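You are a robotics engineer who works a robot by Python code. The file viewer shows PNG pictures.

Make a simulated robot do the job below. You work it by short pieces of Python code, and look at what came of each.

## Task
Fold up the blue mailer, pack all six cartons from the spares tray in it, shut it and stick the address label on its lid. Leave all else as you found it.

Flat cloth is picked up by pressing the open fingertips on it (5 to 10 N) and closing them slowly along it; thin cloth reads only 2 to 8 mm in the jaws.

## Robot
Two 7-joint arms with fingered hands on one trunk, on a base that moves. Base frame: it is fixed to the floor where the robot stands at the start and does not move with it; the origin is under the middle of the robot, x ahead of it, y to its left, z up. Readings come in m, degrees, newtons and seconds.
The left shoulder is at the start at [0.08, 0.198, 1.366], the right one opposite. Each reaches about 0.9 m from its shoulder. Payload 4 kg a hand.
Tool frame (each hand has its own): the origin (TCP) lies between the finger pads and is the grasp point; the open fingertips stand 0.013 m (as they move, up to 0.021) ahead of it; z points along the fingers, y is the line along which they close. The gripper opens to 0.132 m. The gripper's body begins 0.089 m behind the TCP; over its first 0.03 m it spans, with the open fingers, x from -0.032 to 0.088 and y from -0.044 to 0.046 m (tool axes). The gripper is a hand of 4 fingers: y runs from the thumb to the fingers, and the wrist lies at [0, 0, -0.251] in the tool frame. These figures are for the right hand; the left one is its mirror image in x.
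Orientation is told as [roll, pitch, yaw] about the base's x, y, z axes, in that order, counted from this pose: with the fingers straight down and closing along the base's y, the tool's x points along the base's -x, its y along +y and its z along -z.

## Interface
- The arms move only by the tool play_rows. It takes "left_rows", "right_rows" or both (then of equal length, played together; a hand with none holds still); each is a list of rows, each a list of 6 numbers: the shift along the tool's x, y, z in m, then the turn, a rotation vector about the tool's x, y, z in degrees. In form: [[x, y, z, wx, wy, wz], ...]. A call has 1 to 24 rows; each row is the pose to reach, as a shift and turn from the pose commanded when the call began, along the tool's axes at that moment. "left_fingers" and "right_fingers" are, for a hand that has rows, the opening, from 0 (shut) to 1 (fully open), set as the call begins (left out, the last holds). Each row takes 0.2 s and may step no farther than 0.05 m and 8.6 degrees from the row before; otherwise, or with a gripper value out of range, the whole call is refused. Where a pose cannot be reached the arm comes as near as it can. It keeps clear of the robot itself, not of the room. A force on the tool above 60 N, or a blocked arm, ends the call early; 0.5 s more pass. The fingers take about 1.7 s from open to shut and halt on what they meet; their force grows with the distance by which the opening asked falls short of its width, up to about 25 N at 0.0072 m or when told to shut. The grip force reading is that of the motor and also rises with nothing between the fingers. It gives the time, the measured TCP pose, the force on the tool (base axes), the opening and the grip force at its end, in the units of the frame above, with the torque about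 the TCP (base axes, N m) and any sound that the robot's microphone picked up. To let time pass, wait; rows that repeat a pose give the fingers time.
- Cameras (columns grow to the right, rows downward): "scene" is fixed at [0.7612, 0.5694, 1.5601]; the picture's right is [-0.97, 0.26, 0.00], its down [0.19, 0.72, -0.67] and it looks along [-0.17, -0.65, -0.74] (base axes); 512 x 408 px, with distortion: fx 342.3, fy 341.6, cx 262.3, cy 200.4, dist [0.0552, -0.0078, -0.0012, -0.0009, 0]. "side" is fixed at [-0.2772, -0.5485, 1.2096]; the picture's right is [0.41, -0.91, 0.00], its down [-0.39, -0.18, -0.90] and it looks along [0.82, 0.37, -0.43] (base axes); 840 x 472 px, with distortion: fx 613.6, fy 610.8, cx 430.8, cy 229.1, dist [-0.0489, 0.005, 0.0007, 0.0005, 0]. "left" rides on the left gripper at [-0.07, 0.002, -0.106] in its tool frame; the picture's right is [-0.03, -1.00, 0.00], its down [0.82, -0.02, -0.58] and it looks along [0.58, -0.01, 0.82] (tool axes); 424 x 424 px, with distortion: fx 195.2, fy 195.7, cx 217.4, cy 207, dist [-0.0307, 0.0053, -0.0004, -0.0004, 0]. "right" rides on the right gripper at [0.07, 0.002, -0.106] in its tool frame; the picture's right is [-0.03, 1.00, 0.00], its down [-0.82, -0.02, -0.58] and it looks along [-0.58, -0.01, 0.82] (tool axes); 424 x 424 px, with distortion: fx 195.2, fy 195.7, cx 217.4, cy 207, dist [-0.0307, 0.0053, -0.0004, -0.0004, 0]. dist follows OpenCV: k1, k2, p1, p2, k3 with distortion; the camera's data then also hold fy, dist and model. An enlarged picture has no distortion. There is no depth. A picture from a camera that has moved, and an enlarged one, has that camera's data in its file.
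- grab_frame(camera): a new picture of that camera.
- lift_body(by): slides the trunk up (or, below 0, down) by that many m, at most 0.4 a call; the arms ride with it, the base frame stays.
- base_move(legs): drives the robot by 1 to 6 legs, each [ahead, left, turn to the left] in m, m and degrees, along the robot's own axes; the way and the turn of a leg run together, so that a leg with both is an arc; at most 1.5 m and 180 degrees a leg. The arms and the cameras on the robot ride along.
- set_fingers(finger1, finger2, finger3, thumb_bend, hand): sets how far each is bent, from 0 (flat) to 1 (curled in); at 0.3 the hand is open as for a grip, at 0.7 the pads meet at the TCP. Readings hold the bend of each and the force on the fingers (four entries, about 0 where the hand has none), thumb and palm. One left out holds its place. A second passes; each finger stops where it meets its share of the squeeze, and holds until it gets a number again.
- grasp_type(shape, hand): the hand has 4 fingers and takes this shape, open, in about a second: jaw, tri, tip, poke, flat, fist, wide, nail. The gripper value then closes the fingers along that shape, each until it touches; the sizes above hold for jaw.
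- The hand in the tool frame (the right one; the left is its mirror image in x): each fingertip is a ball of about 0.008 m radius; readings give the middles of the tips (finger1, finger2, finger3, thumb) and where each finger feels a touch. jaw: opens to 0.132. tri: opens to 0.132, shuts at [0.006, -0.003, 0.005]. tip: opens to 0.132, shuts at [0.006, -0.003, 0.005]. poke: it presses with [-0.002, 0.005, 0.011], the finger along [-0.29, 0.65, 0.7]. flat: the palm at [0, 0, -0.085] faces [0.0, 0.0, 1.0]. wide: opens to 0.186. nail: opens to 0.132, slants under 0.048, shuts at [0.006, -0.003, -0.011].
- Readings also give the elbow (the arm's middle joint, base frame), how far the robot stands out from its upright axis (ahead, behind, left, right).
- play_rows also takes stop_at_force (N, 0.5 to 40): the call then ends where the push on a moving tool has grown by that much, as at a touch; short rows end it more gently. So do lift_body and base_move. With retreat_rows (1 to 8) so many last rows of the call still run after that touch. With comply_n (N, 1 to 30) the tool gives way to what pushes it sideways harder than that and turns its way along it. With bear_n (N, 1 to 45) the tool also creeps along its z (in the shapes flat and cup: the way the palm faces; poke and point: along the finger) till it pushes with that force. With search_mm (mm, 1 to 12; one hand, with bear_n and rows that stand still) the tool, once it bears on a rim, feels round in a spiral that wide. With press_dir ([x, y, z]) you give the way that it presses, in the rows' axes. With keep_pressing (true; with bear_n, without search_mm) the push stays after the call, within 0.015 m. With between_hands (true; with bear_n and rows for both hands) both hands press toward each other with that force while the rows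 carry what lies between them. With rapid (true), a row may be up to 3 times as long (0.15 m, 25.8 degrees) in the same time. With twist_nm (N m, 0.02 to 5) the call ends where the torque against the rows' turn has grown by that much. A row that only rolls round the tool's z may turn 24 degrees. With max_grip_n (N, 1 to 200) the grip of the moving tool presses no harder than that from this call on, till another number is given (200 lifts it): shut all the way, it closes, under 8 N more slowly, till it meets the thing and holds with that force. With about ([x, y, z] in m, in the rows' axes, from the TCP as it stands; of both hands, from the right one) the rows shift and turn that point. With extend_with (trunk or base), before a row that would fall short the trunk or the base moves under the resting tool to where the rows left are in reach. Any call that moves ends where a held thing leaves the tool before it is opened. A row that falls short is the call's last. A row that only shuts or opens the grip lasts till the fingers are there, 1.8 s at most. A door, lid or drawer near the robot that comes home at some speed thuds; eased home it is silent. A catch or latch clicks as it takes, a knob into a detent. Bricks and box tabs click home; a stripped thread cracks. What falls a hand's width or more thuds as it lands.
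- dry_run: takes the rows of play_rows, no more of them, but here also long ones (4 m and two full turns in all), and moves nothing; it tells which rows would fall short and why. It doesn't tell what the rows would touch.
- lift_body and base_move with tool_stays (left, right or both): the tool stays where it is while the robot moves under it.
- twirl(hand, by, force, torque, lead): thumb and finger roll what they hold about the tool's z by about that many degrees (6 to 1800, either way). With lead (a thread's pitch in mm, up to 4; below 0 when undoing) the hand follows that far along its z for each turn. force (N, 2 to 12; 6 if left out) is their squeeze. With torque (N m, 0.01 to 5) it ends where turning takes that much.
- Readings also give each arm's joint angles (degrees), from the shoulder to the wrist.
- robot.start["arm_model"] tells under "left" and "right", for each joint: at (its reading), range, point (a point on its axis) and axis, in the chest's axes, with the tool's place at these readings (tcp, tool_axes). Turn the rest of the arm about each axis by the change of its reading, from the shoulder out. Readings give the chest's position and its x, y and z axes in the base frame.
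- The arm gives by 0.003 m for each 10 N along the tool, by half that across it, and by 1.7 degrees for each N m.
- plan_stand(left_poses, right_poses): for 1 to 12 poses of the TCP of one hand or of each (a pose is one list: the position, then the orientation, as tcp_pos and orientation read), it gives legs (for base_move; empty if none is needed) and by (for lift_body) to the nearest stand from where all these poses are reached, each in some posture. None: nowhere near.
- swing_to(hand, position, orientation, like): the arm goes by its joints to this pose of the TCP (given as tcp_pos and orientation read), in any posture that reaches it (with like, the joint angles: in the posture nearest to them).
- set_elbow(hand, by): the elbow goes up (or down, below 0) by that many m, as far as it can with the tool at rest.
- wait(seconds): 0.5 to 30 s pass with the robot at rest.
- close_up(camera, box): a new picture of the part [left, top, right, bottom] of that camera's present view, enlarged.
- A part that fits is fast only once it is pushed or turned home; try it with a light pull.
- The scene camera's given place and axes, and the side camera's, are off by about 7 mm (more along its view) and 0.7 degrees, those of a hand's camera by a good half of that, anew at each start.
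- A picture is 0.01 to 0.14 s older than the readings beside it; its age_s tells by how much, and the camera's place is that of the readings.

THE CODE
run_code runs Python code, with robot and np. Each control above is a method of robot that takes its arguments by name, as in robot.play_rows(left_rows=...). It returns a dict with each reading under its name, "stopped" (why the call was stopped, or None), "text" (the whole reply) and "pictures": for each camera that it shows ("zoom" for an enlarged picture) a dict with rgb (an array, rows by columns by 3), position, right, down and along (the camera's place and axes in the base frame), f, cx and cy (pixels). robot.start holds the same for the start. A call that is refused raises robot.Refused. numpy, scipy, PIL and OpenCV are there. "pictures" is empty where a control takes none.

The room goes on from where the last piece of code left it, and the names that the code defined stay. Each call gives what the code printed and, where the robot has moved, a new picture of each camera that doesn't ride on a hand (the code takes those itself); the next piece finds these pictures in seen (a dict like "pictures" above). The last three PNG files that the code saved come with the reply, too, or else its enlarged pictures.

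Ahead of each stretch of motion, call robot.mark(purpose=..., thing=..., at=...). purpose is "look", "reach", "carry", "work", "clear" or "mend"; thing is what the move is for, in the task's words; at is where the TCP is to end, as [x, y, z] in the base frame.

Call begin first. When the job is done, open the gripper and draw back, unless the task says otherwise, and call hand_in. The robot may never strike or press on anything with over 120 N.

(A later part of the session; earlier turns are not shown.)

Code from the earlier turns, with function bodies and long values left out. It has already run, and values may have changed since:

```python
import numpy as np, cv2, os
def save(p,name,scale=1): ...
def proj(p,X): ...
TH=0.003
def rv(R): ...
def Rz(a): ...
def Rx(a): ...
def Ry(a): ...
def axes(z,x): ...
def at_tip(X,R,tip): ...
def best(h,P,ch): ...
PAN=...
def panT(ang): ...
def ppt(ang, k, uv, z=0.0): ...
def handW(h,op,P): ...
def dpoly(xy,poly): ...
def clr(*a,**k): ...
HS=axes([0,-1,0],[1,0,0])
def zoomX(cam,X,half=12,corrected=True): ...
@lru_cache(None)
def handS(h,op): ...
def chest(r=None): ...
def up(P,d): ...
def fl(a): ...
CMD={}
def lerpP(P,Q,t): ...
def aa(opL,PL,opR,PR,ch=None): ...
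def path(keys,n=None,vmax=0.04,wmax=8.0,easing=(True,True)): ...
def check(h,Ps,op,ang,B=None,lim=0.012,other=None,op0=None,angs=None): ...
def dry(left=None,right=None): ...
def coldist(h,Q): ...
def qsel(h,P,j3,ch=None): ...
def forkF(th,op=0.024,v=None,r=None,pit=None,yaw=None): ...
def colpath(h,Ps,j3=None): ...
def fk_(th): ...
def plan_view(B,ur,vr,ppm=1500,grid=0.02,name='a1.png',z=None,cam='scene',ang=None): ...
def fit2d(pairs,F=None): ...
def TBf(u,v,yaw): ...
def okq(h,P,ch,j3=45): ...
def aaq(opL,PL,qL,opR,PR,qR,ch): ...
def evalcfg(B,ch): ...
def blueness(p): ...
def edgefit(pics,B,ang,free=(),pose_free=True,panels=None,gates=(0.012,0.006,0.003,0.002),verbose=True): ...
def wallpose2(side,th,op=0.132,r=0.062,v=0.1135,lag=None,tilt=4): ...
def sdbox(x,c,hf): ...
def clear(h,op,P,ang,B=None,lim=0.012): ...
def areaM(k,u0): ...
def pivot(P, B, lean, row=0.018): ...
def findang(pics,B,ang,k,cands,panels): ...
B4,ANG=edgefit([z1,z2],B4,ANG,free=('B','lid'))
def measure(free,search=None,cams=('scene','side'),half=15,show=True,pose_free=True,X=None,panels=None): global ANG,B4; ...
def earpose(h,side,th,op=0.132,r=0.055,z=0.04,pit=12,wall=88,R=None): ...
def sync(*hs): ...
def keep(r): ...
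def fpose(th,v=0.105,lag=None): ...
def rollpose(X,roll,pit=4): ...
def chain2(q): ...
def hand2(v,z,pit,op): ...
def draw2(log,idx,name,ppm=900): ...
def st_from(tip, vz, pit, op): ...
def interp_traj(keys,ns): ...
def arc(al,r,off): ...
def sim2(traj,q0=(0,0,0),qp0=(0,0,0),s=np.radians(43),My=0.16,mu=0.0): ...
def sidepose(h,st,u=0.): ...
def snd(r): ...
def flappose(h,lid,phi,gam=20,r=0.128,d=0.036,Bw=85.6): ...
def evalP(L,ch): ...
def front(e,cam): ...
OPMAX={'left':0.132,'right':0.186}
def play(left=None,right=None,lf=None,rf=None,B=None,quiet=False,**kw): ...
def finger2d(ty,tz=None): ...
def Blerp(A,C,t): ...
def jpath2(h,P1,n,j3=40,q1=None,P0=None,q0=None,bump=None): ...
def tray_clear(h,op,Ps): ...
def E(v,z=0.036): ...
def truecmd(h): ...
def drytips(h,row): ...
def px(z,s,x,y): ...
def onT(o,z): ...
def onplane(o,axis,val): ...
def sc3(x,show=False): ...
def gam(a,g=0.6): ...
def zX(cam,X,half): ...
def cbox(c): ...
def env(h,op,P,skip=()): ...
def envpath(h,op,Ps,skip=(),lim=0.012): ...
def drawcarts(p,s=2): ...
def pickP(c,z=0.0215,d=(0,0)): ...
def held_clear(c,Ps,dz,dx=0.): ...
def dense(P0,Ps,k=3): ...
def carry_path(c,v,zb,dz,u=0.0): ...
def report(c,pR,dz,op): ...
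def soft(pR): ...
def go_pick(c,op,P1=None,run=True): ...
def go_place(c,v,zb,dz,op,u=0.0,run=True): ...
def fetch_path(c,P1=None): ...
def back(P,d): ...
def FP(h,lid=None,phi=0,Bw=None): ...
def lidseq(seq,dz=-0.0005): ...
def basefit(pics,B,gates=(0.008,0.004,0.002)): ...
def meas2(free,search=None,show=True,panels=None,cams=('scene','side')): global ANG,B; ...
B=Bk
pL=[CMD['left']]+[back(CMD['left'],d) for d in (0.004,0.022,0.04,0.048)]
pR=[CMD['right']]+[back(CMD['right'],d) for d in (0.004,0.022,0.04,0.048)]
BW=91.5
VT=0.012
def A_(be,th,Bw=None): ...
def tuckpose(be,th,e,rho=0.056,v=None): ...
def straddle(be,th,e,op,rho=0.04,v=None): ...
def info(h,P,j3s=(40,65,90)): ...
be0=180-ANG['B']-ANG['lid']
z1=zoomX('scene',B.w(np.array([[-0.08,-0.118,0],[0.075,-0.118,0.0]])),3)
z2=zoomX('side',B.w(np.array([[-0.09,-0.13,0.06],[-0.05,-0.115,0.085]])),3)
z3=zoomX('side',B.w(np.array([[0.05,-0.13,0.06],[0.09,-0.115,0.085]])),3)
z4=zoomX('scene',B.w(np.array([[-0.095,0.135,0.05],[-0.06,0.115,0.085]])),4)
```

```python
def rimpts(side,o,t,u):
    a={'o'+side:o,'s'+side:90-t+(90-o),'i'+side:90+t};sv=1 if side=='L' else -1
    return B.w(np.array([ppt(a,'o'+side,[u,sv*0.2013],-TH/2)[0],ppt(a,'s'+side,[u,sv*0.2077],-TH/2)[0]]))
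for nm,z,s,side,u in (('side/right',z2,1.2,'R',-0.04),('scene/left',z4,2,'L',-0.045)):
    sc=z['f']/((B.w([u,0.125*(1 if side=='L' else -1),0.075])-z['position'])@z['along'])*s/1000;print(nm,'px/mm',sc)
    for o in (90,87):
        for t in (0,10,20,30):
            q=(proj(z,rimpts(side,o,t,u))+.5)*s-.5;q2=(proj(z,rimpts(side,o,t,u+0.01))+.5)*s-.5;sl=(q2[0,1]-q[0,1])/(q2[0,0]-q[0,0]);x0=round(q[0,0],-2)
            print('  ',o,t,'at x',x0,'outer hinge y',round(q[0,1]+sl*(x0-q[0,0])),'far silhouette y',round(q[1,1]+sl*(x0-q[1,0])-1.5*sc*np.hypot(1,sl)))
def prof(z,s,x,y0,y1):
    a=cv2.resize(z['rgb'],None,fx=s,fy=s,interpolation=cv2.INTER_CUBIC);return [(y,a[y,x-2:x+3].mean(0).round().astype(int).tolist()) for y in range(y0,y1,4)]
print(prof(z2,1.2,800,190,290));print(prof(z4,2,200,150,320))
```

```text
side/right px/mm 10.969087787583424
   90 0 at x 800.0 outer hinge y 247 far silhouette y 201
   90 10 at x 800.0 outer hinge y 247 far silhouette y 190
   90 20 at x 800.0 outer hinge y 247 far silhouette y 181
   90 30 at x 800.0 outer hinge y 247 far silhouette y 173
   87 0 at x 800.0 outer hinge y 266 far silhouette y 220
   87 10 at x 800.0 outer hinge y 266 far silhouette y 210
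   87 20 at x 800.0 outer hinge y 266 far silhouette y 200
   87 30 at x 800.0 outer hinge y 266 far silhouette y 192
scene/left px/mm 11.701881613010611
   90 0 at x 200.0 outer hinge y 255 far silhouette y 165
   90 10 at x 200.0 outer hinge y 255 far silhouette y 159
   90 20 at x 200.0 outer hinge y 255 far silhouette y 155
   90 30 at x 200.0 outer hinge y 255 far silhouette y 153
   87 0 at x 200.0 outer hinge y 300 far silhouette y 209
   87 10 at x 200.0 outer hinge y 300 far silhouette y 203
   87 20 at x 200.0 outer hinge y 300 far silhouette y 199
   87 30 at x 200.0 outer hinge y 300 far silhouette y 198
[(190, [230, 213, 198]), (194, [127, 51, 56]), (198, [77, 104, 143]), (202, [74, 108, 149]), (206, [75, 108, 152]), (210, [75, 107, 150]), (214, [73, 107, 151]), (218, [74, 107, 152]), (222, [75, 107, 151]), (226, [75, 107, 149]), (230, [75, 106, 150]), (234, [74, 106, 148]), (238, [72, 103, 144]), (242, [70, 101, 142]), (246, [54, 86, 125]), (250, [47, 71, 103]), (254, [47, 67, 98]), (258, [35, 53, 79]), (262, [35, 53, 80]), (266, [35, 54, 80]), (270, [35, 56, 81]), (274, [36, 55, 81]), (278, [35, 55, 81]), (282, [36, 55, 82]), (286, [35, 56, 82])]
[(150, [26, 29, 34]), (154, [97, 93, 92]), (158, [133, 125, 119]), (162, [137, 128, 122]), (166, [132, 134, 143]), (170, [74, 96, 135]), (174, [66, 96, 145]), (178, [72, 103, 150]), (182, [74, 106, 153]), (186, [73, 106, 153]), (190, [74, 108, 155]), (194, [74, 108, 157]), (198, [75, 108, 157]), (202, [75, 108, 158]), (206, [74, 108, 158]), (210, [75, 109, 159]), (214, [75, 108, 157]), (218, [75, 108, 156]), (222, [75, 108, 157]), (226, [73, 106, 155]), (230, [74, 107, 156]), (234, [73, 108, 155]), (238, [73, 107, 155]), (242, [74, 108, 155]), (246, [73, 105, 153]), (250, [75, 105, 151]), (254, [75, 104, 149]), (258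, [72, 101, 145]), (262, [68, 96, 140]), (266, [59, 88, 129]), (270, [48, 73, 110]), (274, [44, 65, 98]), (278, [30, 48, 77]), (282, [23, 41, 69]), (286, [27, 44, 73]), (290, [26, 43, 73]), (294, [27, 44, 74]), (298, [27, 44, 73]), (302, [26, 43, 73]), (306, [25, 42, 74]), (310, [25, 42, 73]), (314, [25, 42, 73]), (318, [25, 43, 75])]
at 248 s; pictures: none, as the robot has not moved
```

```python
ANG.update(oL=88.3,sL=76,iL=104.5,oR=88.6,sR=77,iR=103.5)
crest={s:ppt(ANG,'s'+s,[-0.07,(1 if s=='L' else -1)*0.2077],-TH/2)[0] for s in 'LR'};print(crest)
op=0.027;ty=op/2+0.008
XLp=crest['L']+[0,0.0025,0.0015+0.0075];XRp=crest['R']+[0,-0.0025,0.0015+0.0075]
RLh=Rz(32)@Rx(33)@HS;print(RLh.round(2))
HPL=at_tip(XLp,RLh,[-0.018,ty,0.005])
cr=B.L(CMD['right']);RRh=Ry(25)@Rx(13)@axes([1,0,0],[0,0,-1]);print(RRh.round(2))
HPR=at_tip(XRp,RRh,[0.018,ty,0.005])
print(info('left',HPL),[clr('left',op,HPL,A_(b_,t_),B,0.010) for b_,t_ in ((48,0),(40,90),(25,103),(12,95))])
print(info('right',HPR),clr('right',op,HPR,A_(48,0),B,0.012))
VT=0.04
for P,o in ((back(tuckpose(be0,0,be0-12),0.035),0.027),(tuckpose(43,80,-22),0.003),(straddle(23,103,55,0.043),0.043),(straddle(40,60,45,0.043),0.043)): print(aa(op,B.W(HPL),o,B.W(P)),info('right',P))
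cl=B.L(CMD['left'])
kL=[cl,(np.array([-0.092,0.145,0.112]),lerpP(cl,HPL,0.45)[1]),(HPL[0]+[-0.002,0.006,0.018],lerpP(cl,HPL,0.95)[1]),up(HPL,0.002)]
pL=path([B.W(k) for k in kL],vmax=0.03);pR=path([CMD['right'],B.W(up(lerpP(cr,HPR,0.85),0.012)),B.W(up(HPR,0.002))],len(pL))
check('left',pL,op,A_(48,0),B,0.008,(op,pR));check('right',pR,op,A_(48,0),B,0.008);print(colpath('left',pL),colpath('right',pR));dry(pL,pR)
```

```text
{'L': array([-0.07  ,  0.1218,  0.0758]), 'R': array([-0.07  , -0.1213,  0.0757])}
[[ 0.85  0.29  0.44]
 [ 0.53 -0.46 -0.71]
 [ 0.    0.84 -0.54]]
[[-0.41  0.1   0.91]
 [ 0.22  0.97  0.  ]
 [-0.88  0.2  -0.42]]
([-63.0, 147.0, 69.0], 47, [24, -14, 35, 80, 91, -109, -42], [117, 87, 68]) [{'eFL': (5.1, 'f-1+1.3'), 'oL': (2.7, 'f-1+1.3'), 'sL': (-0.3, 'f-1+1.3'), 'iL': (0.9, 'f-1+1.3')}, {'eFL': (5.1, 'f-1+1.3'), 'oL': (2.7, 'f-1+1.3'), 'sL': (-0.3, 'f-1+1.3'), 'iL': (0.9, 'f-1+1.3'), 'dL': (4.4, 'f-1+1.2')}, {'eFL': (5.1, 'f-1+1.3'), 'oL': (2.7, 'f-1+1.3'), 'sL': (-0.3, 'f-1+1.3'), 'iL': (0.9, 'f-1+1.3'), 'dL': (1.2, 'f-1+1.3'), 'tuck': (6.7, 'f-1+1.2')}, {'eFL': (5.1, 'f-1+1.3'), 'oL': (2.7, 'f-1+1.3'), 'sL': (-0.3, 'f-1+1.3'), 'iL': (0.9, 'f-1+1.3'), 'lid': (2.6, 'f-1+1.2'), 'dL': (0.0, 'f-1+1.3'), 'tuck': (7.5, 'f-1+1.2')}]
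([-69.0, -149.0, 98.0], 30, [-18, -35, 26, 110, -14, -47, -37], [110, 112, 115]) {'F': (10.2, 'f+1+1.2'), 'eFR': (5.0, 'f+1+1.3'), 'oR': (2.6, 'f+1+1.3'), 'sR': (-0.3, 'f+1+1.3'), 'iR': (0.9, 'f+1+1.3'), 'dR': (-0.4, 'f-1+1.2')}
(120, 'f-1+1.0', 'f-1+1.2') ([-96.0, 40.0, 258.0], 44, [-51, -11, 46, 102, 0, -117, -109], [159, 160, 171])
(53, 'f-1+1.1', 'f-1+1.1') ([-86.0, 40.0, 147.0], 47, [-54, -19, 39, 50, -103, -79, -34], [161, 164, 163])
(52, 'f-1+1.2', 'f-1+1.3') ([-62.0, 40.0, 120.0], 52, [-41, -7, 43, 83, 14, -111, -109], [157, 149, 148])
(76, 'f-1+1.1', 'f-1+1.3') ([-66.0, 40.0, 196.0], 47, [-45, -3, 36, 98, 9, -116, -109], [158, 152, 155])
left 13 rows; step [0.011 7.498] margin 22 (0, array([-21., -44.,  26., 113., -37., -33., -30.])) 
   clear {'eFL': (7.1, 'f-1+1.3', 12), 'oL': (4.7, 'f-1+1.3', 12), 'sL': (1.6, 'f-1+1.3', 12), 'iL': (2.9, 'f-1+1.3', 12)} 
   arms (112, 'f-1+1.0', 'f+1+1.0', 0)
right 13 rows; step [0.007 1.51 ] margin 25 (0, array([-33., -41.,  29., 107., -49., -44., -13.])) 
   clear {'dR': (-0.8, 'f-1+1.2', 11), 'sR': (1.6, 'f+1+1.3', 12), 'oR': (4.6, 'f+1+1.3', 12), 'iR': (2.9, 'f+1+1.3', 12), 'eFR': (7.0, 'f+1+1.3', 12)} 
   arms (999,)
[116, 104, 87, 73, 64, 63, 68, 77, 88, 102, 114, 121, 121] [139, 136, 133, 130, 128, 125, 123, 120, 117, 114, 112, 111, 110]
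DRY: left hand would fall short: row 5 (row 5: the arm would meet the robot's body; short by 0.003 m and 3.0 degrees; another posture of the arm reaches the last pose; with extend_with the robot looks for a place from which the rows are in reach)
left fingertips at the last pose, as now bent (base frame): [[0.726, 0.009, 0.847], [0.761, 0.001, 0.848], [0.766, 0.024, 0.813], [0.729, 0.031, 0.813]]
right fingertips at the last pose, as now bent (base frame): [[0.558, -0.175, 0.848], [0.564, -0.191, 0.88], [0.533, -0.219, 0.872], [0.528, -0.203, 0.84]]
at 248 s; pictures: scene, side
```

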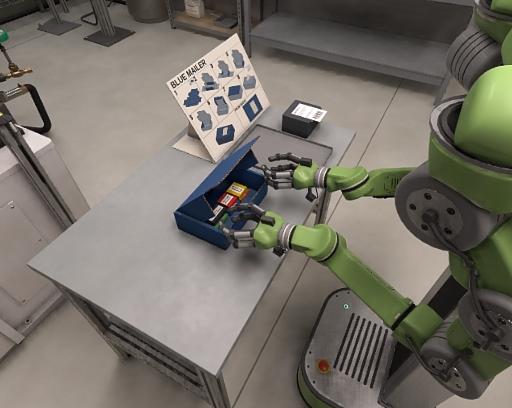

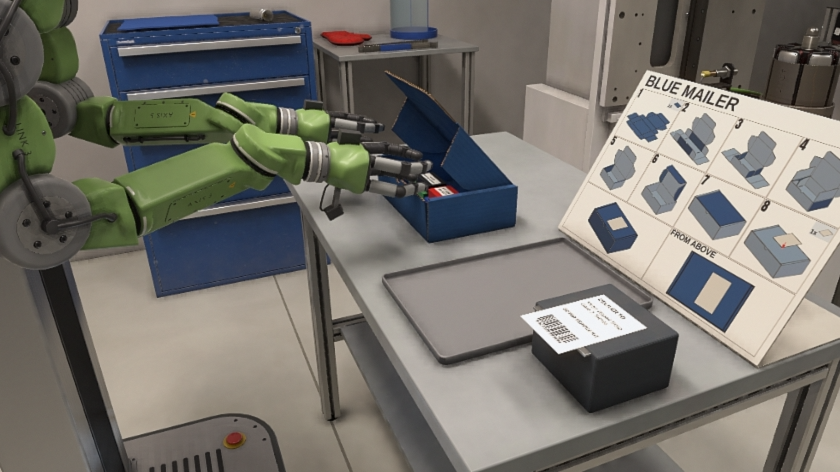

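```python
import inspect, time
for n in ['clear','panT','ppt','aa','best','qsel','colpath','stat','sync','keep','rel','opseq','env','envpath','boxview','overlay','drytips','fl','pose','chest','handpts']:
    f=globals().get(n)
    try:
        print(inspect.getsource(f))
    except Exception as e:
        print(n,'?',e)
print(PAN); print(ANG, BW, VT, TH, OPMAX)
print(HPL,HPR,RLh,RRh)
zs=meas2([],None)
print(B.__dict__)
f=robot.grab_frame(camera='scene')['pictures']['scene']; save(f['rgb'],'a3.png')
```

```text
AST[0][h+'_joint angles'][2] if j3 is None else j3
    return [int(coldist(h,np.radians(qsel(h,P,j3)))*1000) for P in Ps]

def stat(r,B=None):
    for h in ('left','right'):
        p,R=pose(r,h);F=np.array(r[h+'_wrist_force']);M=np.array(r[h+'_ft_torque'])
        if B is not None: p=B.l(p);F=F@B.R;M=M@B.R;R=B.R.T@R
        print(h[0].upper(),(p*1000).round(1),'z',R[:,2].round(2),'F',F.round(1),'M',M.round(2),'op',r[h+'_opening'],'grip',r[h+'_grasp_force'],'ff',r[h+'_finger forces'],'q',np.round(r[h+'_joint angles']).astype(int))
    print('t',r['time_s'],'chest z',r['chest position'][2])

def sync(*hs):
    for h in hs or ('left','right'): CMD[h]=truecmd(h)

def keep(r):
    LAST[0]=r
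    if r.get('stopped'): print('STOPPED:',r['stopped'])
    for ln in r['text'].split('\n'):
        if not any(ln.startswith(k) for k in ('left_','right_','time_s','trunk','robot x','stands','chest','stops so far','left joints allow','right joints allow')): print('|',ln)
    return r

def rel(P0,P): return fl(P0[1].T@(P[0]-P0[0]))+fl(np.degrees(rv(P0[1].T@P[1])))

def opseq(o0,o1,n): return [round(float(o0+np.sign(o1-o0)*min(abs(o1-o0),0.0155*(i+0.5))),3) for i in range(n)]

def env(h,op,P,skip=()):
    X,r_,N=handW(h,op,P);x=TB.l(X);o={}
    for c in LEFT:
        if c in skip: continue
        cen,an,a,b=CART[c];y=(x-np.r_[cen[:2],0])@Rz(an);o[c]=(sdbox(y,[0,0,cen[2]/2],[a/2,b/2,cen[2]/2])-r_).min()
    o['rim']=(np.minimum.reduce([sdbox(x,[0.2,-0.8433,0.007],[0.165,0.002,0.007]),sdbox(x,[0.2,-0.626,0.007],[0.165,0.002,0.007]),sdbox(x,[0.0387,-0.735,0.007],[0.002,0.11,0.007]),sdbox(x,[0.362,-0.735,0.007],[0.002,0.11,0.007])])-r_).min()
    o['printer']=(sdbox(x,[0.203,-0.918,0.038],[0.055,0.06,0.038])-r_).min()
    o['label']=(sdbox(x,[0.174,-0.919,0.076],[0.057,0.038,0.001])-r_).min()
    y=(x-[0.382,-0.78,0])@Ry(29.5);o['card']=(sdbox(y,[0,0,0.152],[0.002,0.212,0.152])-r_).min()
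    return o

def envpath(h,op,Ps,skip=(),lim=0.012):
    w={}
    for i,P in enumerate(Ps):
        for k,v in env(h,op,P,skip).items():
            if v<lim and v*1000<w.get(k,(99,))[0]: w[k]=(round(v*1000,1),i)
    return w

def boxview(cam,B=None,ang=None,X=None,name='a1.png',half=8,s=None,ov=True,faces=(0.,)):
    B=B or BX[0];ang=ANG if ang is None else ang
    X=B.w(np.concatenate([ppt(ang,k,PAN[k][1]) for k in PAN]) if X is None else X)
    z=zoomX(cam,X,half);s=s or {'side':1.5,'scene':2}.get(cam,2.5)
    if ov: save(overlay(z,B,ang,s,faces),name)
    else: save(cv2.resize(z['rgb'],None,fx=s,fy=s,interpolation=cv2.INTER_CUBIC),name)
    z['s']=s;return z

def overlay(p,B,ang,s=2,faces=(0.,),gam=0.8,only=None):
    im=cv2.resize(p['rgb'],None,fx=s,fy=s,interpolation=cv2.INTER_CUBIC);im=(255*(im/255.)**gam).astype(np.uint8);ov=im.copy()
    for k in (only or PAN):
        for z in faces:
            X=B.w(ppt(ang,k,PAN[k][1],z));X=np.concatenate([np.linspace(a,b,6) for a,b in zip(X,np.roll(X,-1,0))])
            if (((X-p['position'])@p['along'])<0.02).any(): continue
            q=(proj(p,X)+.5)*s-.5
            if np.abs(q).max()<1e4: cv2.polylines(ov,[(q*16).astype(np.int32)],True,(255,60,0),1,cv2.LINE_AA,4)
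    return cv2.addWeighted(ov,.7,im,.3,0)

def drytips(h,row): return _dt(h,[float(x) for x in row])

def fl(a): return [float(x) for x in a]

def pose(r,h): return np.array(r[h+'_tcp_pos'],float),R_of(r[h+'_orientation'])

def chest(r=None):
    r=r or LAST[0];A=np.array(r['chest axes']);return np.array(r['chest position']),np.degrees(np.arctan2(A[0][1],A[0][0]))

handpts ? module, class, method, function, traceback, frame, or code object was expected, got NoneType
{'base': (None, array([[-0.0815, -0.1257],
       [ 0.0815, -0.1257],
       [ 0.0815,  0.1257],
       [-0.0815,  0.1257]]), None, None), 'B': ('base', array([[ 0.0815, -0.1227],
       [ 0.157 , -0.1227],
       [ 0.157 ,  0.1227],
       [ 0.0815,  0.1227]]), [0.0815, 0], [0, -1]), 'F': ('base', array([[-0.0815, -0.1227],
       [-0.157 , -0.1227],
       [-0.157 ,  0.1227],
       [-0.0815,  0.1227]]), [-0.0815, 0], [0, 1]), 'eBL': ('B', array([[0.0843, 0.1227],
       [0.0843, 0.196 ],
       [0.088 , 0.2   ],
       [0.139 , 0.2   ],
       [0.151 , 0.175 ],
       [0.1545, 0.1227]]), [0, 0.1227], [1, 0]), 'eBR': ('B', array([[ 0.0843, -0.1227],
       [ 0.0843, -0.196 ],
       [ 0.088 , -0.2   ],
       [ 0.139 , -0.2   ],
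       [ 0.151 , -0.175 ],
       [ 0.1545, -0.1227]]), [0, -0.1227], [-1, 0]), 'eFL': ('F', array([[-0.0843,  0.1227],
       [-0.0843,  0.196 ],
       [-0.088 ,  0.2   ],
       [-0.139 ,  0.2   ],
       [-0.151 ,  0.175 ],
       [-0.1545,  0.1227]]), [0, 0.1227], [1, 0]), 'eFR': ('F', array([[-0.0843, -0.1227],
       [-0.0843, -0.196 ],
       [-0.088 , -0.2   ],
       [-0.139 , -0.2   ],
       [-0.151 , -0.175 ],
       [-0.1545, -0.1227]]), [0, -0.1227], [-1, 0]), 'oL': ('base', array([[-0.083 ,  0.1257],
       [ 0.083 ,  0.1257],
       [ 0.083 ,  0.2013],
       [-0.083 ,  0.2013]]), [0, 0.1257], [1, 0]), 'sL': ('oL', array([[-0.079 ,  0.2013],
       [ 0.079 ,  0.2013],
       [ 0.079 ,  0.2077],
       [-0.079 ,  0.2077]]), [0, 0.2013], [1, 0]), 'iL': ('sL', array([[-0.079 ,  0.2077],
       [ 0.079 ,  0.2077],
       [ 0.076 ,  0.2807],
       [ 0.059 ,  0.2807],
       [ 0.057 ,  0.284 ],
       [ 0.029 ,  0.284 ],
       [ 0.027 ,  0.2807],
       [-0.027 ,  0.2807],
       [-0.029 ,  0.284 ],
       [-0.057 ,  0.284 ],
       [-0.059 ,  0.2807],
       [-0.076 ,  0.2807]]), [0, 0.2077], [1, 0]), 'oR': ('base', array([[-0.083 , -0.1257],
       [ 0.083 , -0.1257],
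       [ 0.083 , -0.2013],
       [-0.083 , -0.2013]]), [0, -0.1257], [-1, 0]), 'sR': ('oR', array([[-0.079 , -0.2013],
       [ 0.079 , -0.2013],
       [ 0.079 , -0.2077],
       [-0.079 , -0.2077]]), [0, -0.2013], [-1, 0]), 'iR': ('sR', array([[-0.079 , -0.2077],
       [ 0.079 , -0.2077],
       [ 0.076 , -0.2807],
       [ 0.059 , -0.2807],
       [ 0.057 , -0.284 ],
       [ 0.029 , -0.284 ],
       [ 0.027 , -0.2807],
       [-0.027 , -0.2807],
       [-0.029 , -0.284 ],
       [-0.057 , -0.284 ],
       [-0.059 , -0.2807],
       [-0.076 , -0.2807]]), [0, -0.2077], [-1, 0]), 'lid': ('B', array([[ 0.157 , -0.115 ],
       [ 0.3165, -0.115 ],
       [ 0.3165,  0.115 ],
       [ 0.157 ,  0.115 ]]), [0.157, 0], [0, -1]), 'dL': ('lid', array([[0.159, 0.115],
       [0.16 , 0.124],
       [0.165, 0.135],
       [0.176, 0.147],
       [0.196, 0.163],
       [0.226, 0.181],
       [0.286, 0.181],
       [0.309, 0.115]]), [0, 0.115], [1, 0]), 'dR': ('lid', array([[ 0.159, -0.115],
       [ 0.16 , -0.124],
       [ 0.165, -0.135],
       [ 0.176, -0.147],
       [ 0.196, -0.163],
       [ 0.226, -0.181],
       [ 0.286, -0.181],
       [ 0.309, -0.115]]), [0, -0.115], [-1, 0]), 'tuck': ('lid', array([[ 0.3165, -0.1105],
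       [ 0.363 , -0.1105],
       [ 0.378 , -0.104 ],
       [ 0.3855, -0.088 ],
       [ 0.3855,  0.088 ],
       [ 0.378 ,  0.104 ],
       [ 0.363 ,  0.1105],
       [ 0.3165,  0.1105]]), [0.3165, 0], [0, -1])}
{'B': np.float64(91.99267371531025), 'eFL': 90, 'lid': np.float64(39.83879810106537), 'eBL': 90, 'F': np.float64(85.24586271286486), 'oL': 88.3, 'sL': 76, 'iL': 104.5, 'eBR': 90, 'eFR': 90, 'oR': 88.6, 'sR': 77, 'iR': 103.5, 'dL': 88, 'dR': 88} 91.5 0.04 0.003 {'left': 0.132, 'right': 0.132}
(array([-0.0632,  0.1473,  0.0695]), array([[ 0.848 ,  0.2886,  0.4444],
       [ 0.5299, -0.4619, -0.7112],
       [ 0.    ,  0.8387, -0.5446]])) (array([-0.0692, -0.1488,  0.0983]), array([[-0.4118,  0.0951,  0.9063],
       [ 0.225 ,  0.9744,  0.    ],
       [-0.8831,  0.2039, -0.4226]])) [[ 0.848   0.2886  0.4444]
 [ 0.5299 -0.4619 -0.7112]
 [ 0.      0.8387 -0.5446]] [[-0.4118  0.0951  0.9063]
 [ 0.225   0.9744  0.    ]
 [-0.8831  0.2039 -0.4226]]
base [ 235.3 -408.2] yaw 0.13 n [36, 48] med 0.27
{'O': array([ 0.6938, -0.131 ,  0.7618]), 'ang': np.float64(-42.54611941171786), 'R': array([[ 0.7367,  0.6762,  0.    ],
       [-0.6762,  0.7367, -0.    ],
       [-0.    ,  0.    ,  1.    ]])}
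at 248 s; pictures: a1.png, a2.png, a3.png
```

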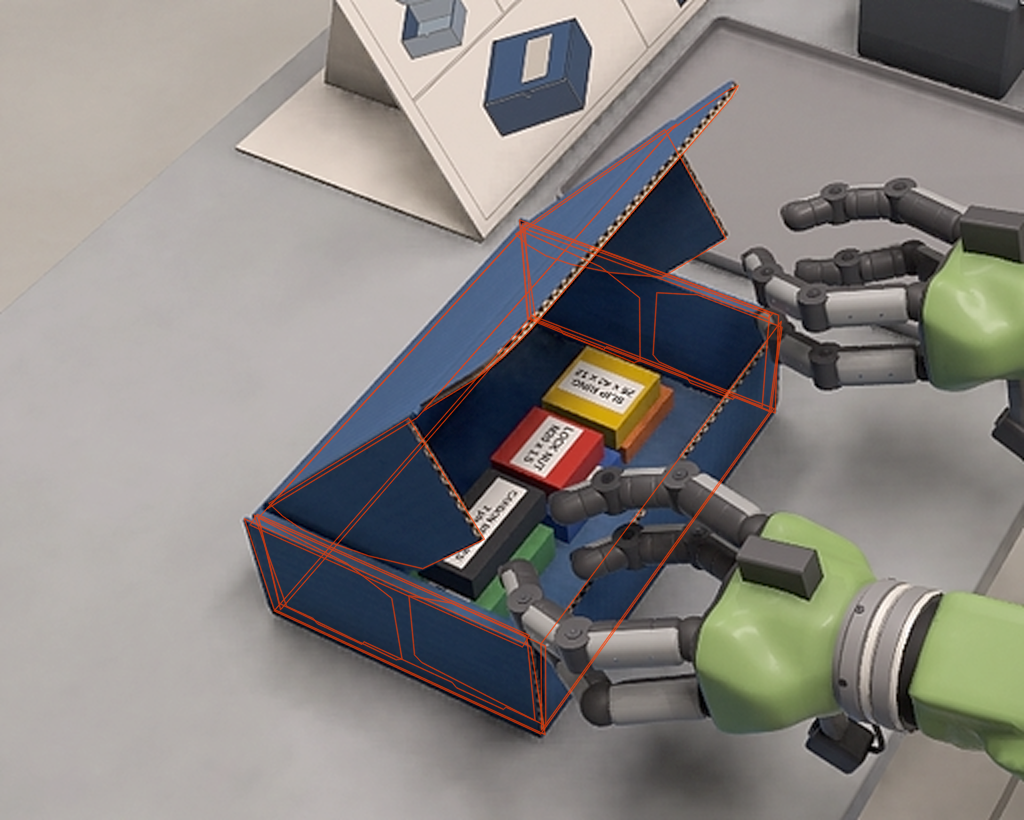

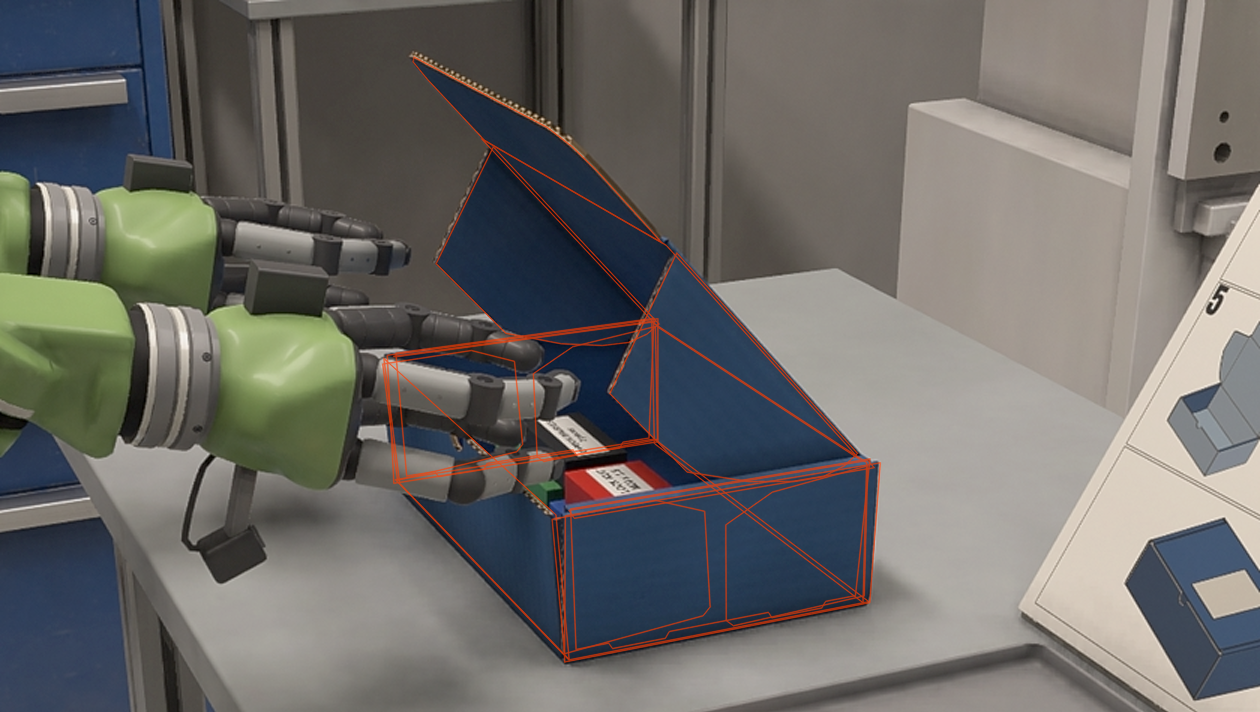

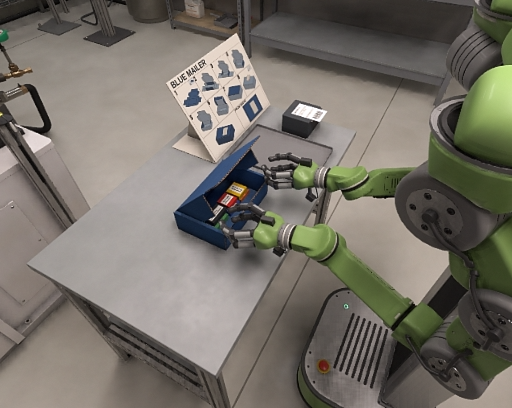

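```python
be0=180-ANG['B']-ANG['lid'];print(be0)
def pc(be,th): return A_(be,th)
seqA=[(be0,0,36),(46,15,20),(44.5,30,5),(43.5,50,-14),(43,80,-22)]
RP=[(0.003,tuckpose(*s),A_(s[0],s[1])) for s in seqA]
for (be,th,e) in [(46,40,55),(42,60,40),(36,80,30),(30,98,22),(25,105,18),(19,100,22)]:
    RP.append((0.043,straddle(be,th,e,0.043,0.042),A_(be,th)))
for op,P,a in RP:
    print(info('right',P),clr('right',op,P,a,B,0.008))
print(CMD['left'][0],B.L(CMD['left']),B.L(CMD['right']))
S,N=handS('left',0.027);print(len(S),set(N))
```

```text
48.16852818362438
([-68.0, 40.0, 237.0], 46, [-48, -12, 49, 95, -3, -107, -112], [158, 156, 163]) {'tuck': (-0.4, 'f+1-1.3')}
([-84.0, 40.0, 219.0], 44, [-54, -21, 42, 99, -29, -85, -107], [162, 168, 165]) {'tuck': (-0.4, 'f+1-1.3')}
([-93.0, 40.0, 200.0], 39, [-58, -26, 39, 91, -56, -71, -90], [163, 163, 163]) {'tuck': (-0.3, 'f+1-1.3')}
([-97.0, 40.0, 176.0], 41, [-57, -21, 30, 77, -89, -70, -57], [164, 166, 176]) {'tuck': (-0.3, 'f+1-1.3')}
([-86.0, 40.0, 147.0], 47, [-54, -19, 39, 50, -103, -79, -34], [161, 164, 163]) {'tuck': (-0.5, 'f+1+1.3')}
([-51.0, 40.0, 224.0], 36, [-40, -3, 59, 76, 23, -127, -105], [173, 156, 148]) {'tuck': (-0.3, 'f+1+1.3')}
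([-67.0, 40.0, 203.0], 51, [-46, -10, 44, 95, 1, -108, -111], [157, 154, 161]) {'tuck': (-0.3, 'f+1+1.3')}
([-76.0, 40.0, 173.0], 47, [-51, -15, 35, 99, -17, -91, -109], [158, 164, 172]) {'tuck': (-0.3, 'f+1+1.3')}
([-77.0, 40.0, 148.0], 42, [-53, -23, 41, 89, -33, -76, -101], [162, 167, 168]) {'tuck': (-0.3, 'f+1+1.3')}
([-77.0, 40.0, 131.0], 41, [-54, -24, 41, 85, -42, -71, -95], [164, 166, 168]) {'lid': (6.9, 'f+1-1.3'), 'tuck': (-0.3, 'f+1+1.3')}
([-81.0, 40.0, 115.0], 41, [-53, -24, 41, 84, -37, -73, -97], [163, 166, 169]) {'F': (2.1, 'f+1+1.2'), 'lid': (6.2, 'f+1-1.3'), 'tuck': (-0.3, 'f+1+1.3')}
[0.6978 0.0179 0.8865] (array([-0.0978,  0.1125,  0.1247]), array([[ 0.2243,  0.0254,  0.9742],
       [ 0.0412, -0.999 ,  0.0166],
       [ 0.9736,  0.0364, -0.2252]])) (array([-0.0976, -0.113 ,  0.1247]), array([[-0.2245,  0.0221,  0.9742],
       [ 0.0408,  0.9991, -0.0133],
       [-0.9736,  0.0368, -0.2252]]))
186 {np.str_('f+1-1.2'), np.str_('f+1+1.3'), np.str_('f-1+1.3'), np.str_('f-1+1.1'), np.str_('f-1+1.0'), np.str_('palm'), np.str_('f-1-1.0'), np.str_('block'), np.str_('f+1-1.3'), np.str_('f-1+1.2'), np.str_('f+1+1.0'), np.str_('f+1-1.0'), np.str_('wrist'), np.str_('cam'), np.str_('f+1+1.2'), np.str_('f-1-1.2'), np.str_('f-1-1.1'), np.str_('f+1-1.1'), np.str_('f+1+1.1'), np.str_('f-1-1.3')}
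@lru_cache(None)
at 248 s; pictures: none, as the robot has not moved
```

```python
from scipy.optimize import brentq
def wedge(be,th,op,rho,gap=0.0):
    # pitch so that the upper pair just touches the lid
    a=A_(be,th);R,t=panT(a)['lid']
    def g(e):
        P=straddle(be,th,e,op,rho);X=P[0]+P[1]@np.array([0,-(op/2+0.008),0.005]);x=(X-t)@R
        return -x[2]-TH-0.008-gap
    e=brentq(g,-10,89);P=straddle(be,th,e,op,rho);X=P[0]+P[1]@np.array([0,-(op/2+0.008),0.005]);x=(X-t)@R
    return e,P,round((x[0]-0.3165)*1000,1)
for be,th in [(46,40),(42,60),(36,80),(30,98),(27,105),(22,102)]:
    for op,rho in [(0.043,0.042),(0.05,0.042),(0.043,0.036)]:
        try:
            e,P,x=wedge(be,th,op,rho);print(be,th,op,rho,'e',round(e),'upper x',x,(P[0]*1000).round())
        except Exception as ex: print(be,th,op,rho,ex)
for k in ('sL','sR'):
    print(k,(ppt(ANG,k,PAN[k][1],-TH)*1000).round(1))
print((ppt(ANG,'F',PAN['F'][1],0)*1000).round(1))
print((ppt(A_(0,90),'dL',PAN['dL'][1],-TH)*1000).round(1))
```

```text
46 40 0.043 0.042 f(a) and f(b) must have different signs
46 40 0.05 0.042 f(a) and f(b) must have different signs
46 40 0.043 0.036 f(a) and f(b) must have different signs
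42 60 0.043 0.042 f(a) and f(b) must have different signs
42 60 0.05 0.042 e -9 upper x 80.8 [-92.  40. 208.]
42 60 0.043 0.036 f(a) and f(b) must have different signs
36 80 0.043 0.042 f(a) and f(b) must have different signs
36 80 0.05 0.042 f(a) and f(b) must have different signs
36 80 0.043 0.036 f(a) and f(b) must have different signs
30 98 0.043 0.042 f(a) and f(b) must have different signs
30 98 0.05 0.042 f(a) and f(b) must have different signs
30 98 0.043 0.036 f(a) and f(b) must have different signs
27 105 0.043 0.042 f(a) and f(b) must have different signs
27 105 0.05 0.042 e 64 upper x -41.7 [-53.  40. 126.]
27 105 0.043 0.036 e 65 upper x -36.2 [-55.  40. 130.]
22 102 0.043 0.042 f(a) and f(b) must have different signs
22 102 0.05 0.042 e 59 upper x -39.4 [-59.  40. 115.]
22 102 0.043 0.036 e 60 upper x -34.3 [-61.  40. 119.]
sL [[-79.  128.3  75.5]
 [ 79.  128.3  75.5]
 [ 79.  122.2  77.2]
 [-79.  122.2  77.2]]
sR [[ -79.  -127.9   75.5]
 [  79.  -127.9   75.5]
 [  79.  -121.7   77.1]
 [ -79.  -121.7   77.1]]
[[ -80.  -122.7   -1.4]
 [ -86.3 -122.7   73.9]
 [ -86.3  122.7   73.9]
 [ -80.   122.7   -1.4]]
[[ 77.5 116.5  74. ]
 [ 76.5 116.7  65. ]
 [ 71.5 116.8  54. ]
 [ 60.5 117.1  42. ]
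 [ 40.5 117.3  26. ]
 [ 10.5 117.7   8. ]
 [-49.5 117.7   8. ]
 [-72.5 116.5  74. ]]
at 248 s; pictures: none, as the robot has not moved
```

```python
def upgap(be,th,e,op,rho):
    a=A_(be,th);R,t=panT(a)['lid'];P=straddle(be,th,e,op,rho);X=P[0]+P[1]@np.array([0,-(op/2+0.008),0.005]);x=(X-t)@R
    return round((-x[2]-TH-0.008)*1000,1),round((x[0]-0.3165)*1000)
for be,th in [(46,40),(42,60),(36,80),(30,98),(27,105),(22,102)]:
    for op,rho in [(0.043,0.042),(0.036,0.038)]:
        print(be,th,op,rho,[(e,)+tuple(float(v) for v in upgap(be,th,e,op,rho)) for e in (10,20,30,40,50,60,70)])
```

```text
46 40 0.043 0.042 [(10, 18.5, 73.0), (20, 23.8, 64.0), (30, 27.5, 55.0), (40, 29.5, 44.0), (50, 29.6, 34.0), (60, 28.0, 24.0), (70, 24.7, 14.0)]
46 40 0.036 0.038 [(10, 15.4, 66.0), (20, 20.1, 58.0), (30, 23.3, 50.0), (40, 25.1, 41.0), (50, 25.2, 32.0), (60, 23.8, 23.0), (70, 20.9, 14.0)]
42 60 0.043 0.042 [(10, 8.9, 60.0), (20, 13.6, 51.0), (30, 16.6, 41.0), (40, 17.8, 31.0), (50, 17.3, 21.0), (60, 15.0, 11.0), (70, 11.0, 2.0)]
42 60 0.036 0.038 [(10, 6.4, 55.0), (20, 10.6, 47.0), (30, 13.2, 38.0), (40, 14.3, 29.0), (50, 13.8, 20.0), (60, 11.8, 11.0), (70, 8.3, 3.0)]
36 80 0.043 0.042 [(10, 3.8, 43.0), (20, 7.5, 33.0), (30, 9.5, 23.0), (40, 9.6, 13.0), (50, 8.0, 2.0), (60, 4.7, -7.0), (70, -0.3, -16.0)]
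36 80 0.036 0.038 [(10, 1.5, 39.0), (20, 4.7, 30.0), (30, 6.4, 21.0), (40, 6.6, 12.0), (50, 5.2, 3.0), (60, 2.2, -5.0), (70, -2.2, -13.0)]
30 98 0.043 0.042 [(10, 3.0, 24.0), (20, 5.7, 14.0), (30, 6.6, 4.0), (40, 5.7, -7.0), (50, 3.0, -17.0), (60, -1.3, -26.0), (70, -7.2, -34.0)]
30 98 0.036 0.038 [(10, 0.4, 22.0), (20, 2.8, 13.0), (30, 3.5, 4.0), (40, 2.8, -5.0), (50, 0.4, -14.0), (60, -3.4, -22.0), (70, -8.6, -29.0)]
27 105 0.043 0.042 [(10, 3.9, 16.0), (20, 6.0, 5.0), (30, 6.4, -5.0), (40, 5.0, -15.0), (50, 1.8, -25.0), (60, -3.0, -34.0), (70, -9.4, -42.0)]
27 105 0.036 0.038 [(10, 1.1, 15.0), (20, 2.9, 6.0), (30, 3.3, -3.0), (40, 2.0, -12.0), (50, -0.8, -21.0), (60, -5.1, -29.0), (70, -10.6, -36.0)]
22 102 0.043 0.042 [(10, 5.2, 13.0), (20, 6.4, 3.0), (30, 5.9, -8.0), (40, 3.6, -18.0), (50, -0.5, -27.0), (60, -6.1, -36.0), (70, -13.1, -43.0)]
22 102 0.036 0.038 [(10, 2.2, 12.0), (20, 3.3, 3.0), (30, 2.8, -6.0), (40, 0.8, -15.0), (50, -2.7, -23.0), (60, -7.7, -31.0), (70, -13.8, -37.0)]
at 248 s; pictures: none, as the robot has not moved
```

```python
seqS=[(46,40,55,0.053),(42,60,55,0.050),(36,80,56,0.047),(30,98,55,0.044),(27,105,53,0.042),(22,102,49,0.041)]
RP=[(0.003,tuckpose(*s),A_(s[0],s[1])) for s in seqA]+[(0.043,straddle(be,th,e,0.043,rho),A_(be,th)) for be,th,e,rho in seqS]
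def lidpress(be,eps,x=-0.031,op=0.043,v=None,th=None):
    X=ppt(A_(be,90),'lid',[0.3165+x,VT if v is None else v],-TH-0.008)[0];return at_tip(X,front(be+eps,-1),[0,-(op/2+0.008),0.005])
seqP=[(19,32),(16,45),(11,62),(5,78),(0,88)]
RP+=[(0.043,lidpress(be,eps),A_(be,89+be*0.4)) for be,eps in seqP]
for op,P,a in RP[5:]:
    print(info('right',P),clr('right',op,P,a,B,0.006))
ch=chest();res=[]
angs=[A_(48,0),A_(43,80),A_(30,98),A_(24,104),A_(18,96),A_(10,92),A_(0,90)]
Ts=[panT(a) for a in angs]
def fastclr(h,op,P,Ts,keys=('dL','lid','tuck')):
    X,r_,N=handW(h,op,P);m=9
    for T in Ts:
        for k in keys:
            R,t=T[k];x=(X-t)@R;d=np.hypot(dpoly(x[:,:2],PAN[k][1]),np.maximum(np.abs(x[:,2]+TH/2)-TH/2,0))-r_;m=min(m,d.min())
    return m
Rcur=B.L(CMD['left'])[1];t0=time.time()
XT=np.array([-0.073,0.1255,0.0763+0.008])
for op in (0.0,0.027):
  for yaw in range(0,-91,-15):
    for pit in (15,25,35,45,55,65):
        for roll in range(-180,180,15):
            R=Rz(yaw)@Ry(pit)@axes([1,0,0],[0,0,1])@Rz(roll)
            rot=np.degrees(np.linalg.norm(rv(R@Rcur.T)))
            if rot>110: continue
            for sx in (1,-1):
                for sy in (1,-1):
                    P=at_tip(XT,R,[sx*0.018,sy*(op/2+0.008),0.005])
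                    c1=fastclr('left',op,P,Ts[:1],('oL','sL','iL','F'))
                    if c1<-0.0008: continue
                    c2=fastclr('left',op,P,Ts)
                    if c2<0.0008: continue
                    res.append((rot,op,yaw,pit,roll,sx,sy,c2,P))
print(len(res),time.time()-t0)
out=[]
for rot,op,yaw,pit,roll,sx,sy,c2,P in sorted(res,key=lambda x:x[0])[:260]:
    m,Q=best('left',B.W(P),ch)
    if m[1]<15: continue
    if 'table' in clr('left',op,P,angs[0],B,0.012): continue
    q=qsel('left',B.W(P),36);cd=coldist('left',np.radians(q))
    am=min(aa(op,B.W(P),o,B.W(PR),ch)[0] for o,PR,_ in RP[::2])
    out.append((round(rot),op,yaw,pit,roll,sx,sy,round(c2*1000,1),int(m[1]),int(cd*1000),am,q.round().astype(int).tolist()))
for o in [o for o in out if o[10]>15][:40]: print(o)
```

```text
([-62.0, 40.0, 225.0], 33, [-41, -6, 62, 76, 23, -128, -104], [171, 155, 148]) {'tuck': (-0.3, 'f+1+1.3')}
([-68.0, 40.0, 195.0], 37, [-41, -8, 58, 79, 20, -124, -105], [165, 152, 149]) {'tuck': (-0.3, 'f+1+1.3')}
([-68.0, 40.0, 163.0], 43, [-41, -7, 50, 82, 19, -120, -106], [161, 150, 148]) {'lid': (1.1, 'f+1-1.3'), 'tuck': (-0.3, 'f+1+1.3')}
([-63.0, 40.0, 138.0], 49, [-41, -5, 43, 84, 16, -115, -108], [159, 150, 148]) {'lid': (-1.1, 'f+1-1.3'), 'tuck': (-0.3, 'f+1+1.3')}
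([-60.0, 40.0, 129.0], 48, [-41, -9, 46, 81, 12, -109, -110], [157, 149, 149]) {'lid': (0.3, 'f+1-1.3'), 'tuck': (-0.3, 'f+1+1.3')}
([-66.0, 40.0, 118.0], 48, [-43, -13, 46, 82, 5, -102, -110], [154, 151, 154]) {'lid': (0.8, 'f+1-1.3'), 'tuck': (-0.3, 'f+1+1.3')}
([-65.0, 40.0, 110.0], 51, [-42, -11, 44, 83, 7, -103, -110], [155, 150, 152]) {'F': (5.6, 'f+1+1.3'), 'lid': (-0.2, 'f+1-1.3'), 'tuck': (-4.8, 'f+1+1.3')}
([-70.0, 40.0, 109.0], 46, [-39, -4, 41, 81, 22, -117, -107], [160, 149, 146]) {'lid': (-0.2, 'f+1-1.3'), 'tuck': (4.0, 'f+1+1.3')}
([-74.0, 40.0, 104.0], 36, [-36, -1, 51, 66, 35, -127, -102], [169, 154, 148]) {'lid': (-0.3, 'f+1-1.3')}
([-78.0, 40.0, 96.0], 32, [-33, 3, 59, 48, 44, -131, -101], [182, 164, 161]) {'lid': (-0.3, 'f+1-1.3')}
([-79.0, 40.0, 87.0], 30, [-32, 7, 57, 43, 48, -133, -100], [187, 172, 172]) {'lid': (-0.3, 'f+1-1.3')}
569 20.242504596710205
(36, 0.027, -30, 25, -30, -1, 1, np.float64(1.3), 37, 71, 41, [19, -34, 37, 96, 72, -69, -102])
(36, 0.0, -30, 15, -30, -1, 1, np.float64(1.6), 33, 64, 41, [20, -37, 36, 92, 86, -61, -119])
(36, 0.027, -30, 15, -30, -1, 1, np.float64(2.1), 33, 66, 43, [22, -35, 37, 89, 88, -63, -120])
(39, 0.027, -30, 35, 0, 1, 1, np.float64(1.7), 36, 75, 41, [17, -32, 36, 99, 63, -77, -120])
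(42, 0.0, -30, 25, 15, 1, 1, np.float64(2.1), 24, 64, 42, [19, -37, 37, 95, 73, -65, -152])
(42, 0.027, -30, 25, 15, 1, 1, np.float64(2.1), 23, 68, 43, [20, -35, 37, 94, 74, -68, -151])
(46, 0.027, -30, 15, -45, -1, 1, np.float64(1.8), 36, 68, 44, [23, -34, 35, 89, 88, -63, -107])
(46, 0.0, -30, 35, 15, 1, 1, np.float64(2.1), 34, 75, 41, [15, -33, 35, 101, 61, -76, -133])
(46, 0.027, -30, 35, 15, 1, 1, np.float64(2.1), 34, 77, 43, [17, -32, 36, 99, 63, -78, -134])
(46, 0.027, -45, 25, -30, -1, 1, np.float64(1.2), 42, 99, 46, [24, -23, 36, 87, 88, -90, -105])
(47, 0.0, -45, 15, -30, -1, 1, np.float64(2.1), 40, 91, 46, [26, -25, 35, 84, 98, -86, -116])
(47, 0.027, -45, 15, -30, -1, 1, np.float64(2.1), 42, 95, 47, [27, -24, 37, 79, 99, -87, -118])
(47, 0.0, -45, 35, -15, 1, 1, np.float64(2.1), 41, 91, 43, [21, -26, 35, 94, 78, -94, -111])
(47, 0.027, -45, 35, -15, 1, 1, np.float64(2.1), 42, 96, 44, [22, -24, 35, 91, 79, -95, -112])
(47, 0.0, -45, 35, -30, 1, 1, np.float64(0.9), 40, 89, 42, [21, -26, 35, 95, 78, -94, -96])
(47, 0.027, -45, 35, -30, 1, 1, np.float64(1.6), 39, 93, 44, [22, -25, 35, 92, 79, -95, -98])
(48, 0.0, -45, 25, 0, 1, 1, np.float64(2.1), 34, 87, 46, [25, -27, 36, 87, 88, -88, -140])
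(48, 0.027, -45, 25, 0, 1, 1, np.float64(2.1), 34, 93, 47, [26, -25, 36, 84, 88, -89, -140])
(52, 0.0, -45, 45, -15, 1, 1, np.float64(1.7), 42, 98, 41, [17, -23, 37, 96, 71, -103, -98])
(52, 0.027, -45, 45, -15, 1, 1, np.float64(2.1), 45, 103, 43, [18, -21, 37, 94, 72, -104, -100])
(52, 0.0, -45, 35, 0, 1, 1, np.float64(2.1), 41, 92, 45, [21, -25, 36, 92, 78, -95, -126])
(52, 0.027, -45, 35, 0, 1, 1, np.float64(2.1), 44, 98, 46, [22, -23, 36, 90, 79, -96, -127])
(52, 0.0, -45, 25, -45, 1, 1, np.float64(1.0), 36, 82, 35, [24, -29, 35, 90, 87, -87, -94])
(52, 0.0, -45, 25, -45, -1, 1, np.float64(1.0), 43, 95, 45, [24, -24, 35, 89, 87, -90, -89])
(52, 0.027, -45, 25, -45, 1, 1, np.float64(2.0), 39, 86, 37, [25, -28, 35, 87, 88, -88, -96])
(52, 0.027, -45, 25, -45, -1, 1, np.float64(2.0), 41, 97, 47, [25, -23, 37, 85, 88, -90, -92])
(53, 0.0, -30, 45, 15, 1, 1, np.float64(1.9), 36, 86, 40, [11, -29, 37, 103, 55, -90, -118])
(53, 0.027, -30, 45, 15, 1, 1, np.float64(2.1), 39, 90, 42, [13, -27, 37, 101, 57, -91, -119])
(53, 0.027, -15, 45, 30, 1, 1, np.float64(0.9), 36, 87, 37, [5, -31, 35, 107, 38, -82, -116])
(54, 0.027, -45, 15, -45, 1, 1, np.float64(2.1), 38, 85, 37, [27, -28, 36, 78, 100, -85, -110])
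(54, 0.027, -45, 15, -45, -1, 1, np.float64(2.1), 42, 97, 49, [27, -23, 35, 79, 99, -87, -104])
(55, 0.0, -45, 25, 15, 1, 1, np.float64(2.1), 20, 89, 48, [25, -26, 36, 87, 88, -89, -154])
(55, 0.027, -45, 25, 15, 1, 1, np.float64(2.1), 23, 95, 49, [25, -24, 36, 85, 88, -90, -153])
(55, 0.027, -45, 25, 15, 1, -1, np.float64(2.1), 19, 77, 24, [23, -31, 35, 91, 87, -86, -156])
(56, 0.0, -45, 45, 0, 1, 1, np.float64(2.1), 43, 102, 43, [17, -22, 36, 97, 71, -104, -113])
(56, 0.027, -45, 45, 0, 1, 1, np.float64(2.1), 45, 106, 45, [18, -20, 37, 93, 72, -105, -114])
(57, 0.027, -30, 35, 30, 1, 1, np.float64(2.1), 26, 81, 46, [17, -30, 35, 100, 63, -79, -147])
(57, 0.027, -30, 35, 30, 1, -1, np.float64(2.1), 25, 68, 19, [13, -37, 35, 103, 59, -72, -149])
(58, 0.027, -30, 15, -60, -1, 1, np.float64(1.7), 32, 67, 47, [23, -35, 36, 88, 89, -63, -94])
(59, 0.027, -60, 25, -30, 1, 1, np.float64(2.1), 47, 120, 51, [27, -15, 36, 73, 99, -108, -111])
at 248 s; pictures: none, as the robot has not moved
```

```python
a0=A_(be0,0)
for yaw,pit,roll,op in [(-45,45,0,0.027),(-45,45,-15,0.027),(-50,50,0,0.027),(-40,50,0,0.027),(-50,40,-30,0.027),(-55,35,-35,0.027)]:
    R=Rz(yaw)@Ry(pit)@axes([1,0,0],[0,0,1])@Rz(roll);P=at_tip(XT,R,[0.018,(op/2+0.008),0.005])
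    X,r_,N=handW('left',op,P);keepm=np.linalg.norm(X-XT,axis=1)>0.012
    dd={}
    T=panT(a0)
    for k in ('oL','sL','F'):
        Rr,t=T[k];x=(X-t)@Rr;d=np.hypot(dpoly(x[:,:2],PAN[k][1]),np.maximum(np.abs(x[:,2]+TH/2)-TH/2,0))-r_;d[~keepm]=9;dd[k]=(round(float(d.min())*1000,1),str(N[d.argmin()]))
    print(yaw,pit,roll,dd,round(fastclr('left',op,P,Ts)*1000,1),info('left',P,(36,)))
    print('   tips',[( (P[0]+P[1]@[sx*0.018,sy*(op/2+.008),0.005])*1000).round().tolist() for sx in (1,-1) for sy in (1,-1)])
```

```text
-45 45 0 {'oL': (7.5, 'f+1+1.2'), 'sL': (4.8, 'f+1+1.2'), 'F': (7.6, 'f+1+1.2')} 2.1 ([-69.0, 152.0, 75.0], 45, [18, -20, 37, 93, 72, -105, -114], [106])
   tips [[-73.0, 126.0, 84.0], [-43.0, 156.0, 84.0], [-91.0, 144.0, 59.0], [-61.0, 174.0, 59.0]]
-45 45 -15 {'oL': (7.6, 'f-1+1.3'), 'sL': (6.0, 'f+1+1.2'), 'F': (8.1, 'f-1+1.3')} 2.1 ([-76.0, 151.0, 72.0], 45, [18, -20, 35, 96, 72, -105, -99], [103])
   tips [[-73.0, 126.0, 84.0], [-49.0, 160.0, 76.0], [-97.0, 136.0, 60.0], [-73.0, 171.0, 52.0]]
-50 50 0 {'oL': (7.9, 'f+1+1.2'), 'sL': (5.2, 'f+1+1.2'), 'F': (8.1, 'f+1+1.2')} 2.1 ([-67.0, 152.0, 77.0], 46, [16, -14, 35, 92, 74, -115, -110], [122])
   tips [[-73.0, 126.0, 84.0], [-40.0, 153.0, 84.0], [-91.0, 147.0, 61.0], [-58.0, 174.0, 61.0]]
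-40 50 0 {'oL': (8.3, 'f+1+1.2'), 'sL': (5.0, 'f+1+1.2'), 'F': (8.2, 'f+1+1.2')} 2.1 ([-72.0, 153.0, 77.0], 44, [14, -21, 38, 96, 65, -106, -105], [107])
   tips [[-73.0, 126.0, 84.0], [-45.0, 158.0, 84.0], [-94.0, 143.0, 61.0], [-66.0, 176.0, 61.0]]
-50 40 -30 {'oL': (8.5, 'f-1+1.3'), 'sL': (7.1, 'f+1+1.2'), 'F': (5.1, 'f-1+1.3')} 1.4 ([-79.0, 148.0, 67.0], 42, [21, -18, 30, 94, 80, -106, -92], [105])
   tips [[-73.0, 126.0, 84.0], [-53.0, 160.0, 68.0], [-100.0, 129.0, 60.0], [-80.0, 164.0, 44.0]]
-55 35 -35 {'oL': (8.4, 'f-1+1.3'), 'sL': (7.5, 'f+1+1.2'), 'F': (4.2, 'f-1+1.3')} 2.1 ([-78.0, 146.0, 65.0], 45, [24, -21, 40, 82, 87, -106, -96], [110])
   tips [[-73.0, 126.0, 84.0], [-52.0, 157.0, 64.0], [-100.0, 128.0, 60.0], [-79.0, 159.0, 40.0]]
at 248 s; pictures: none, as the robot has not moved
```

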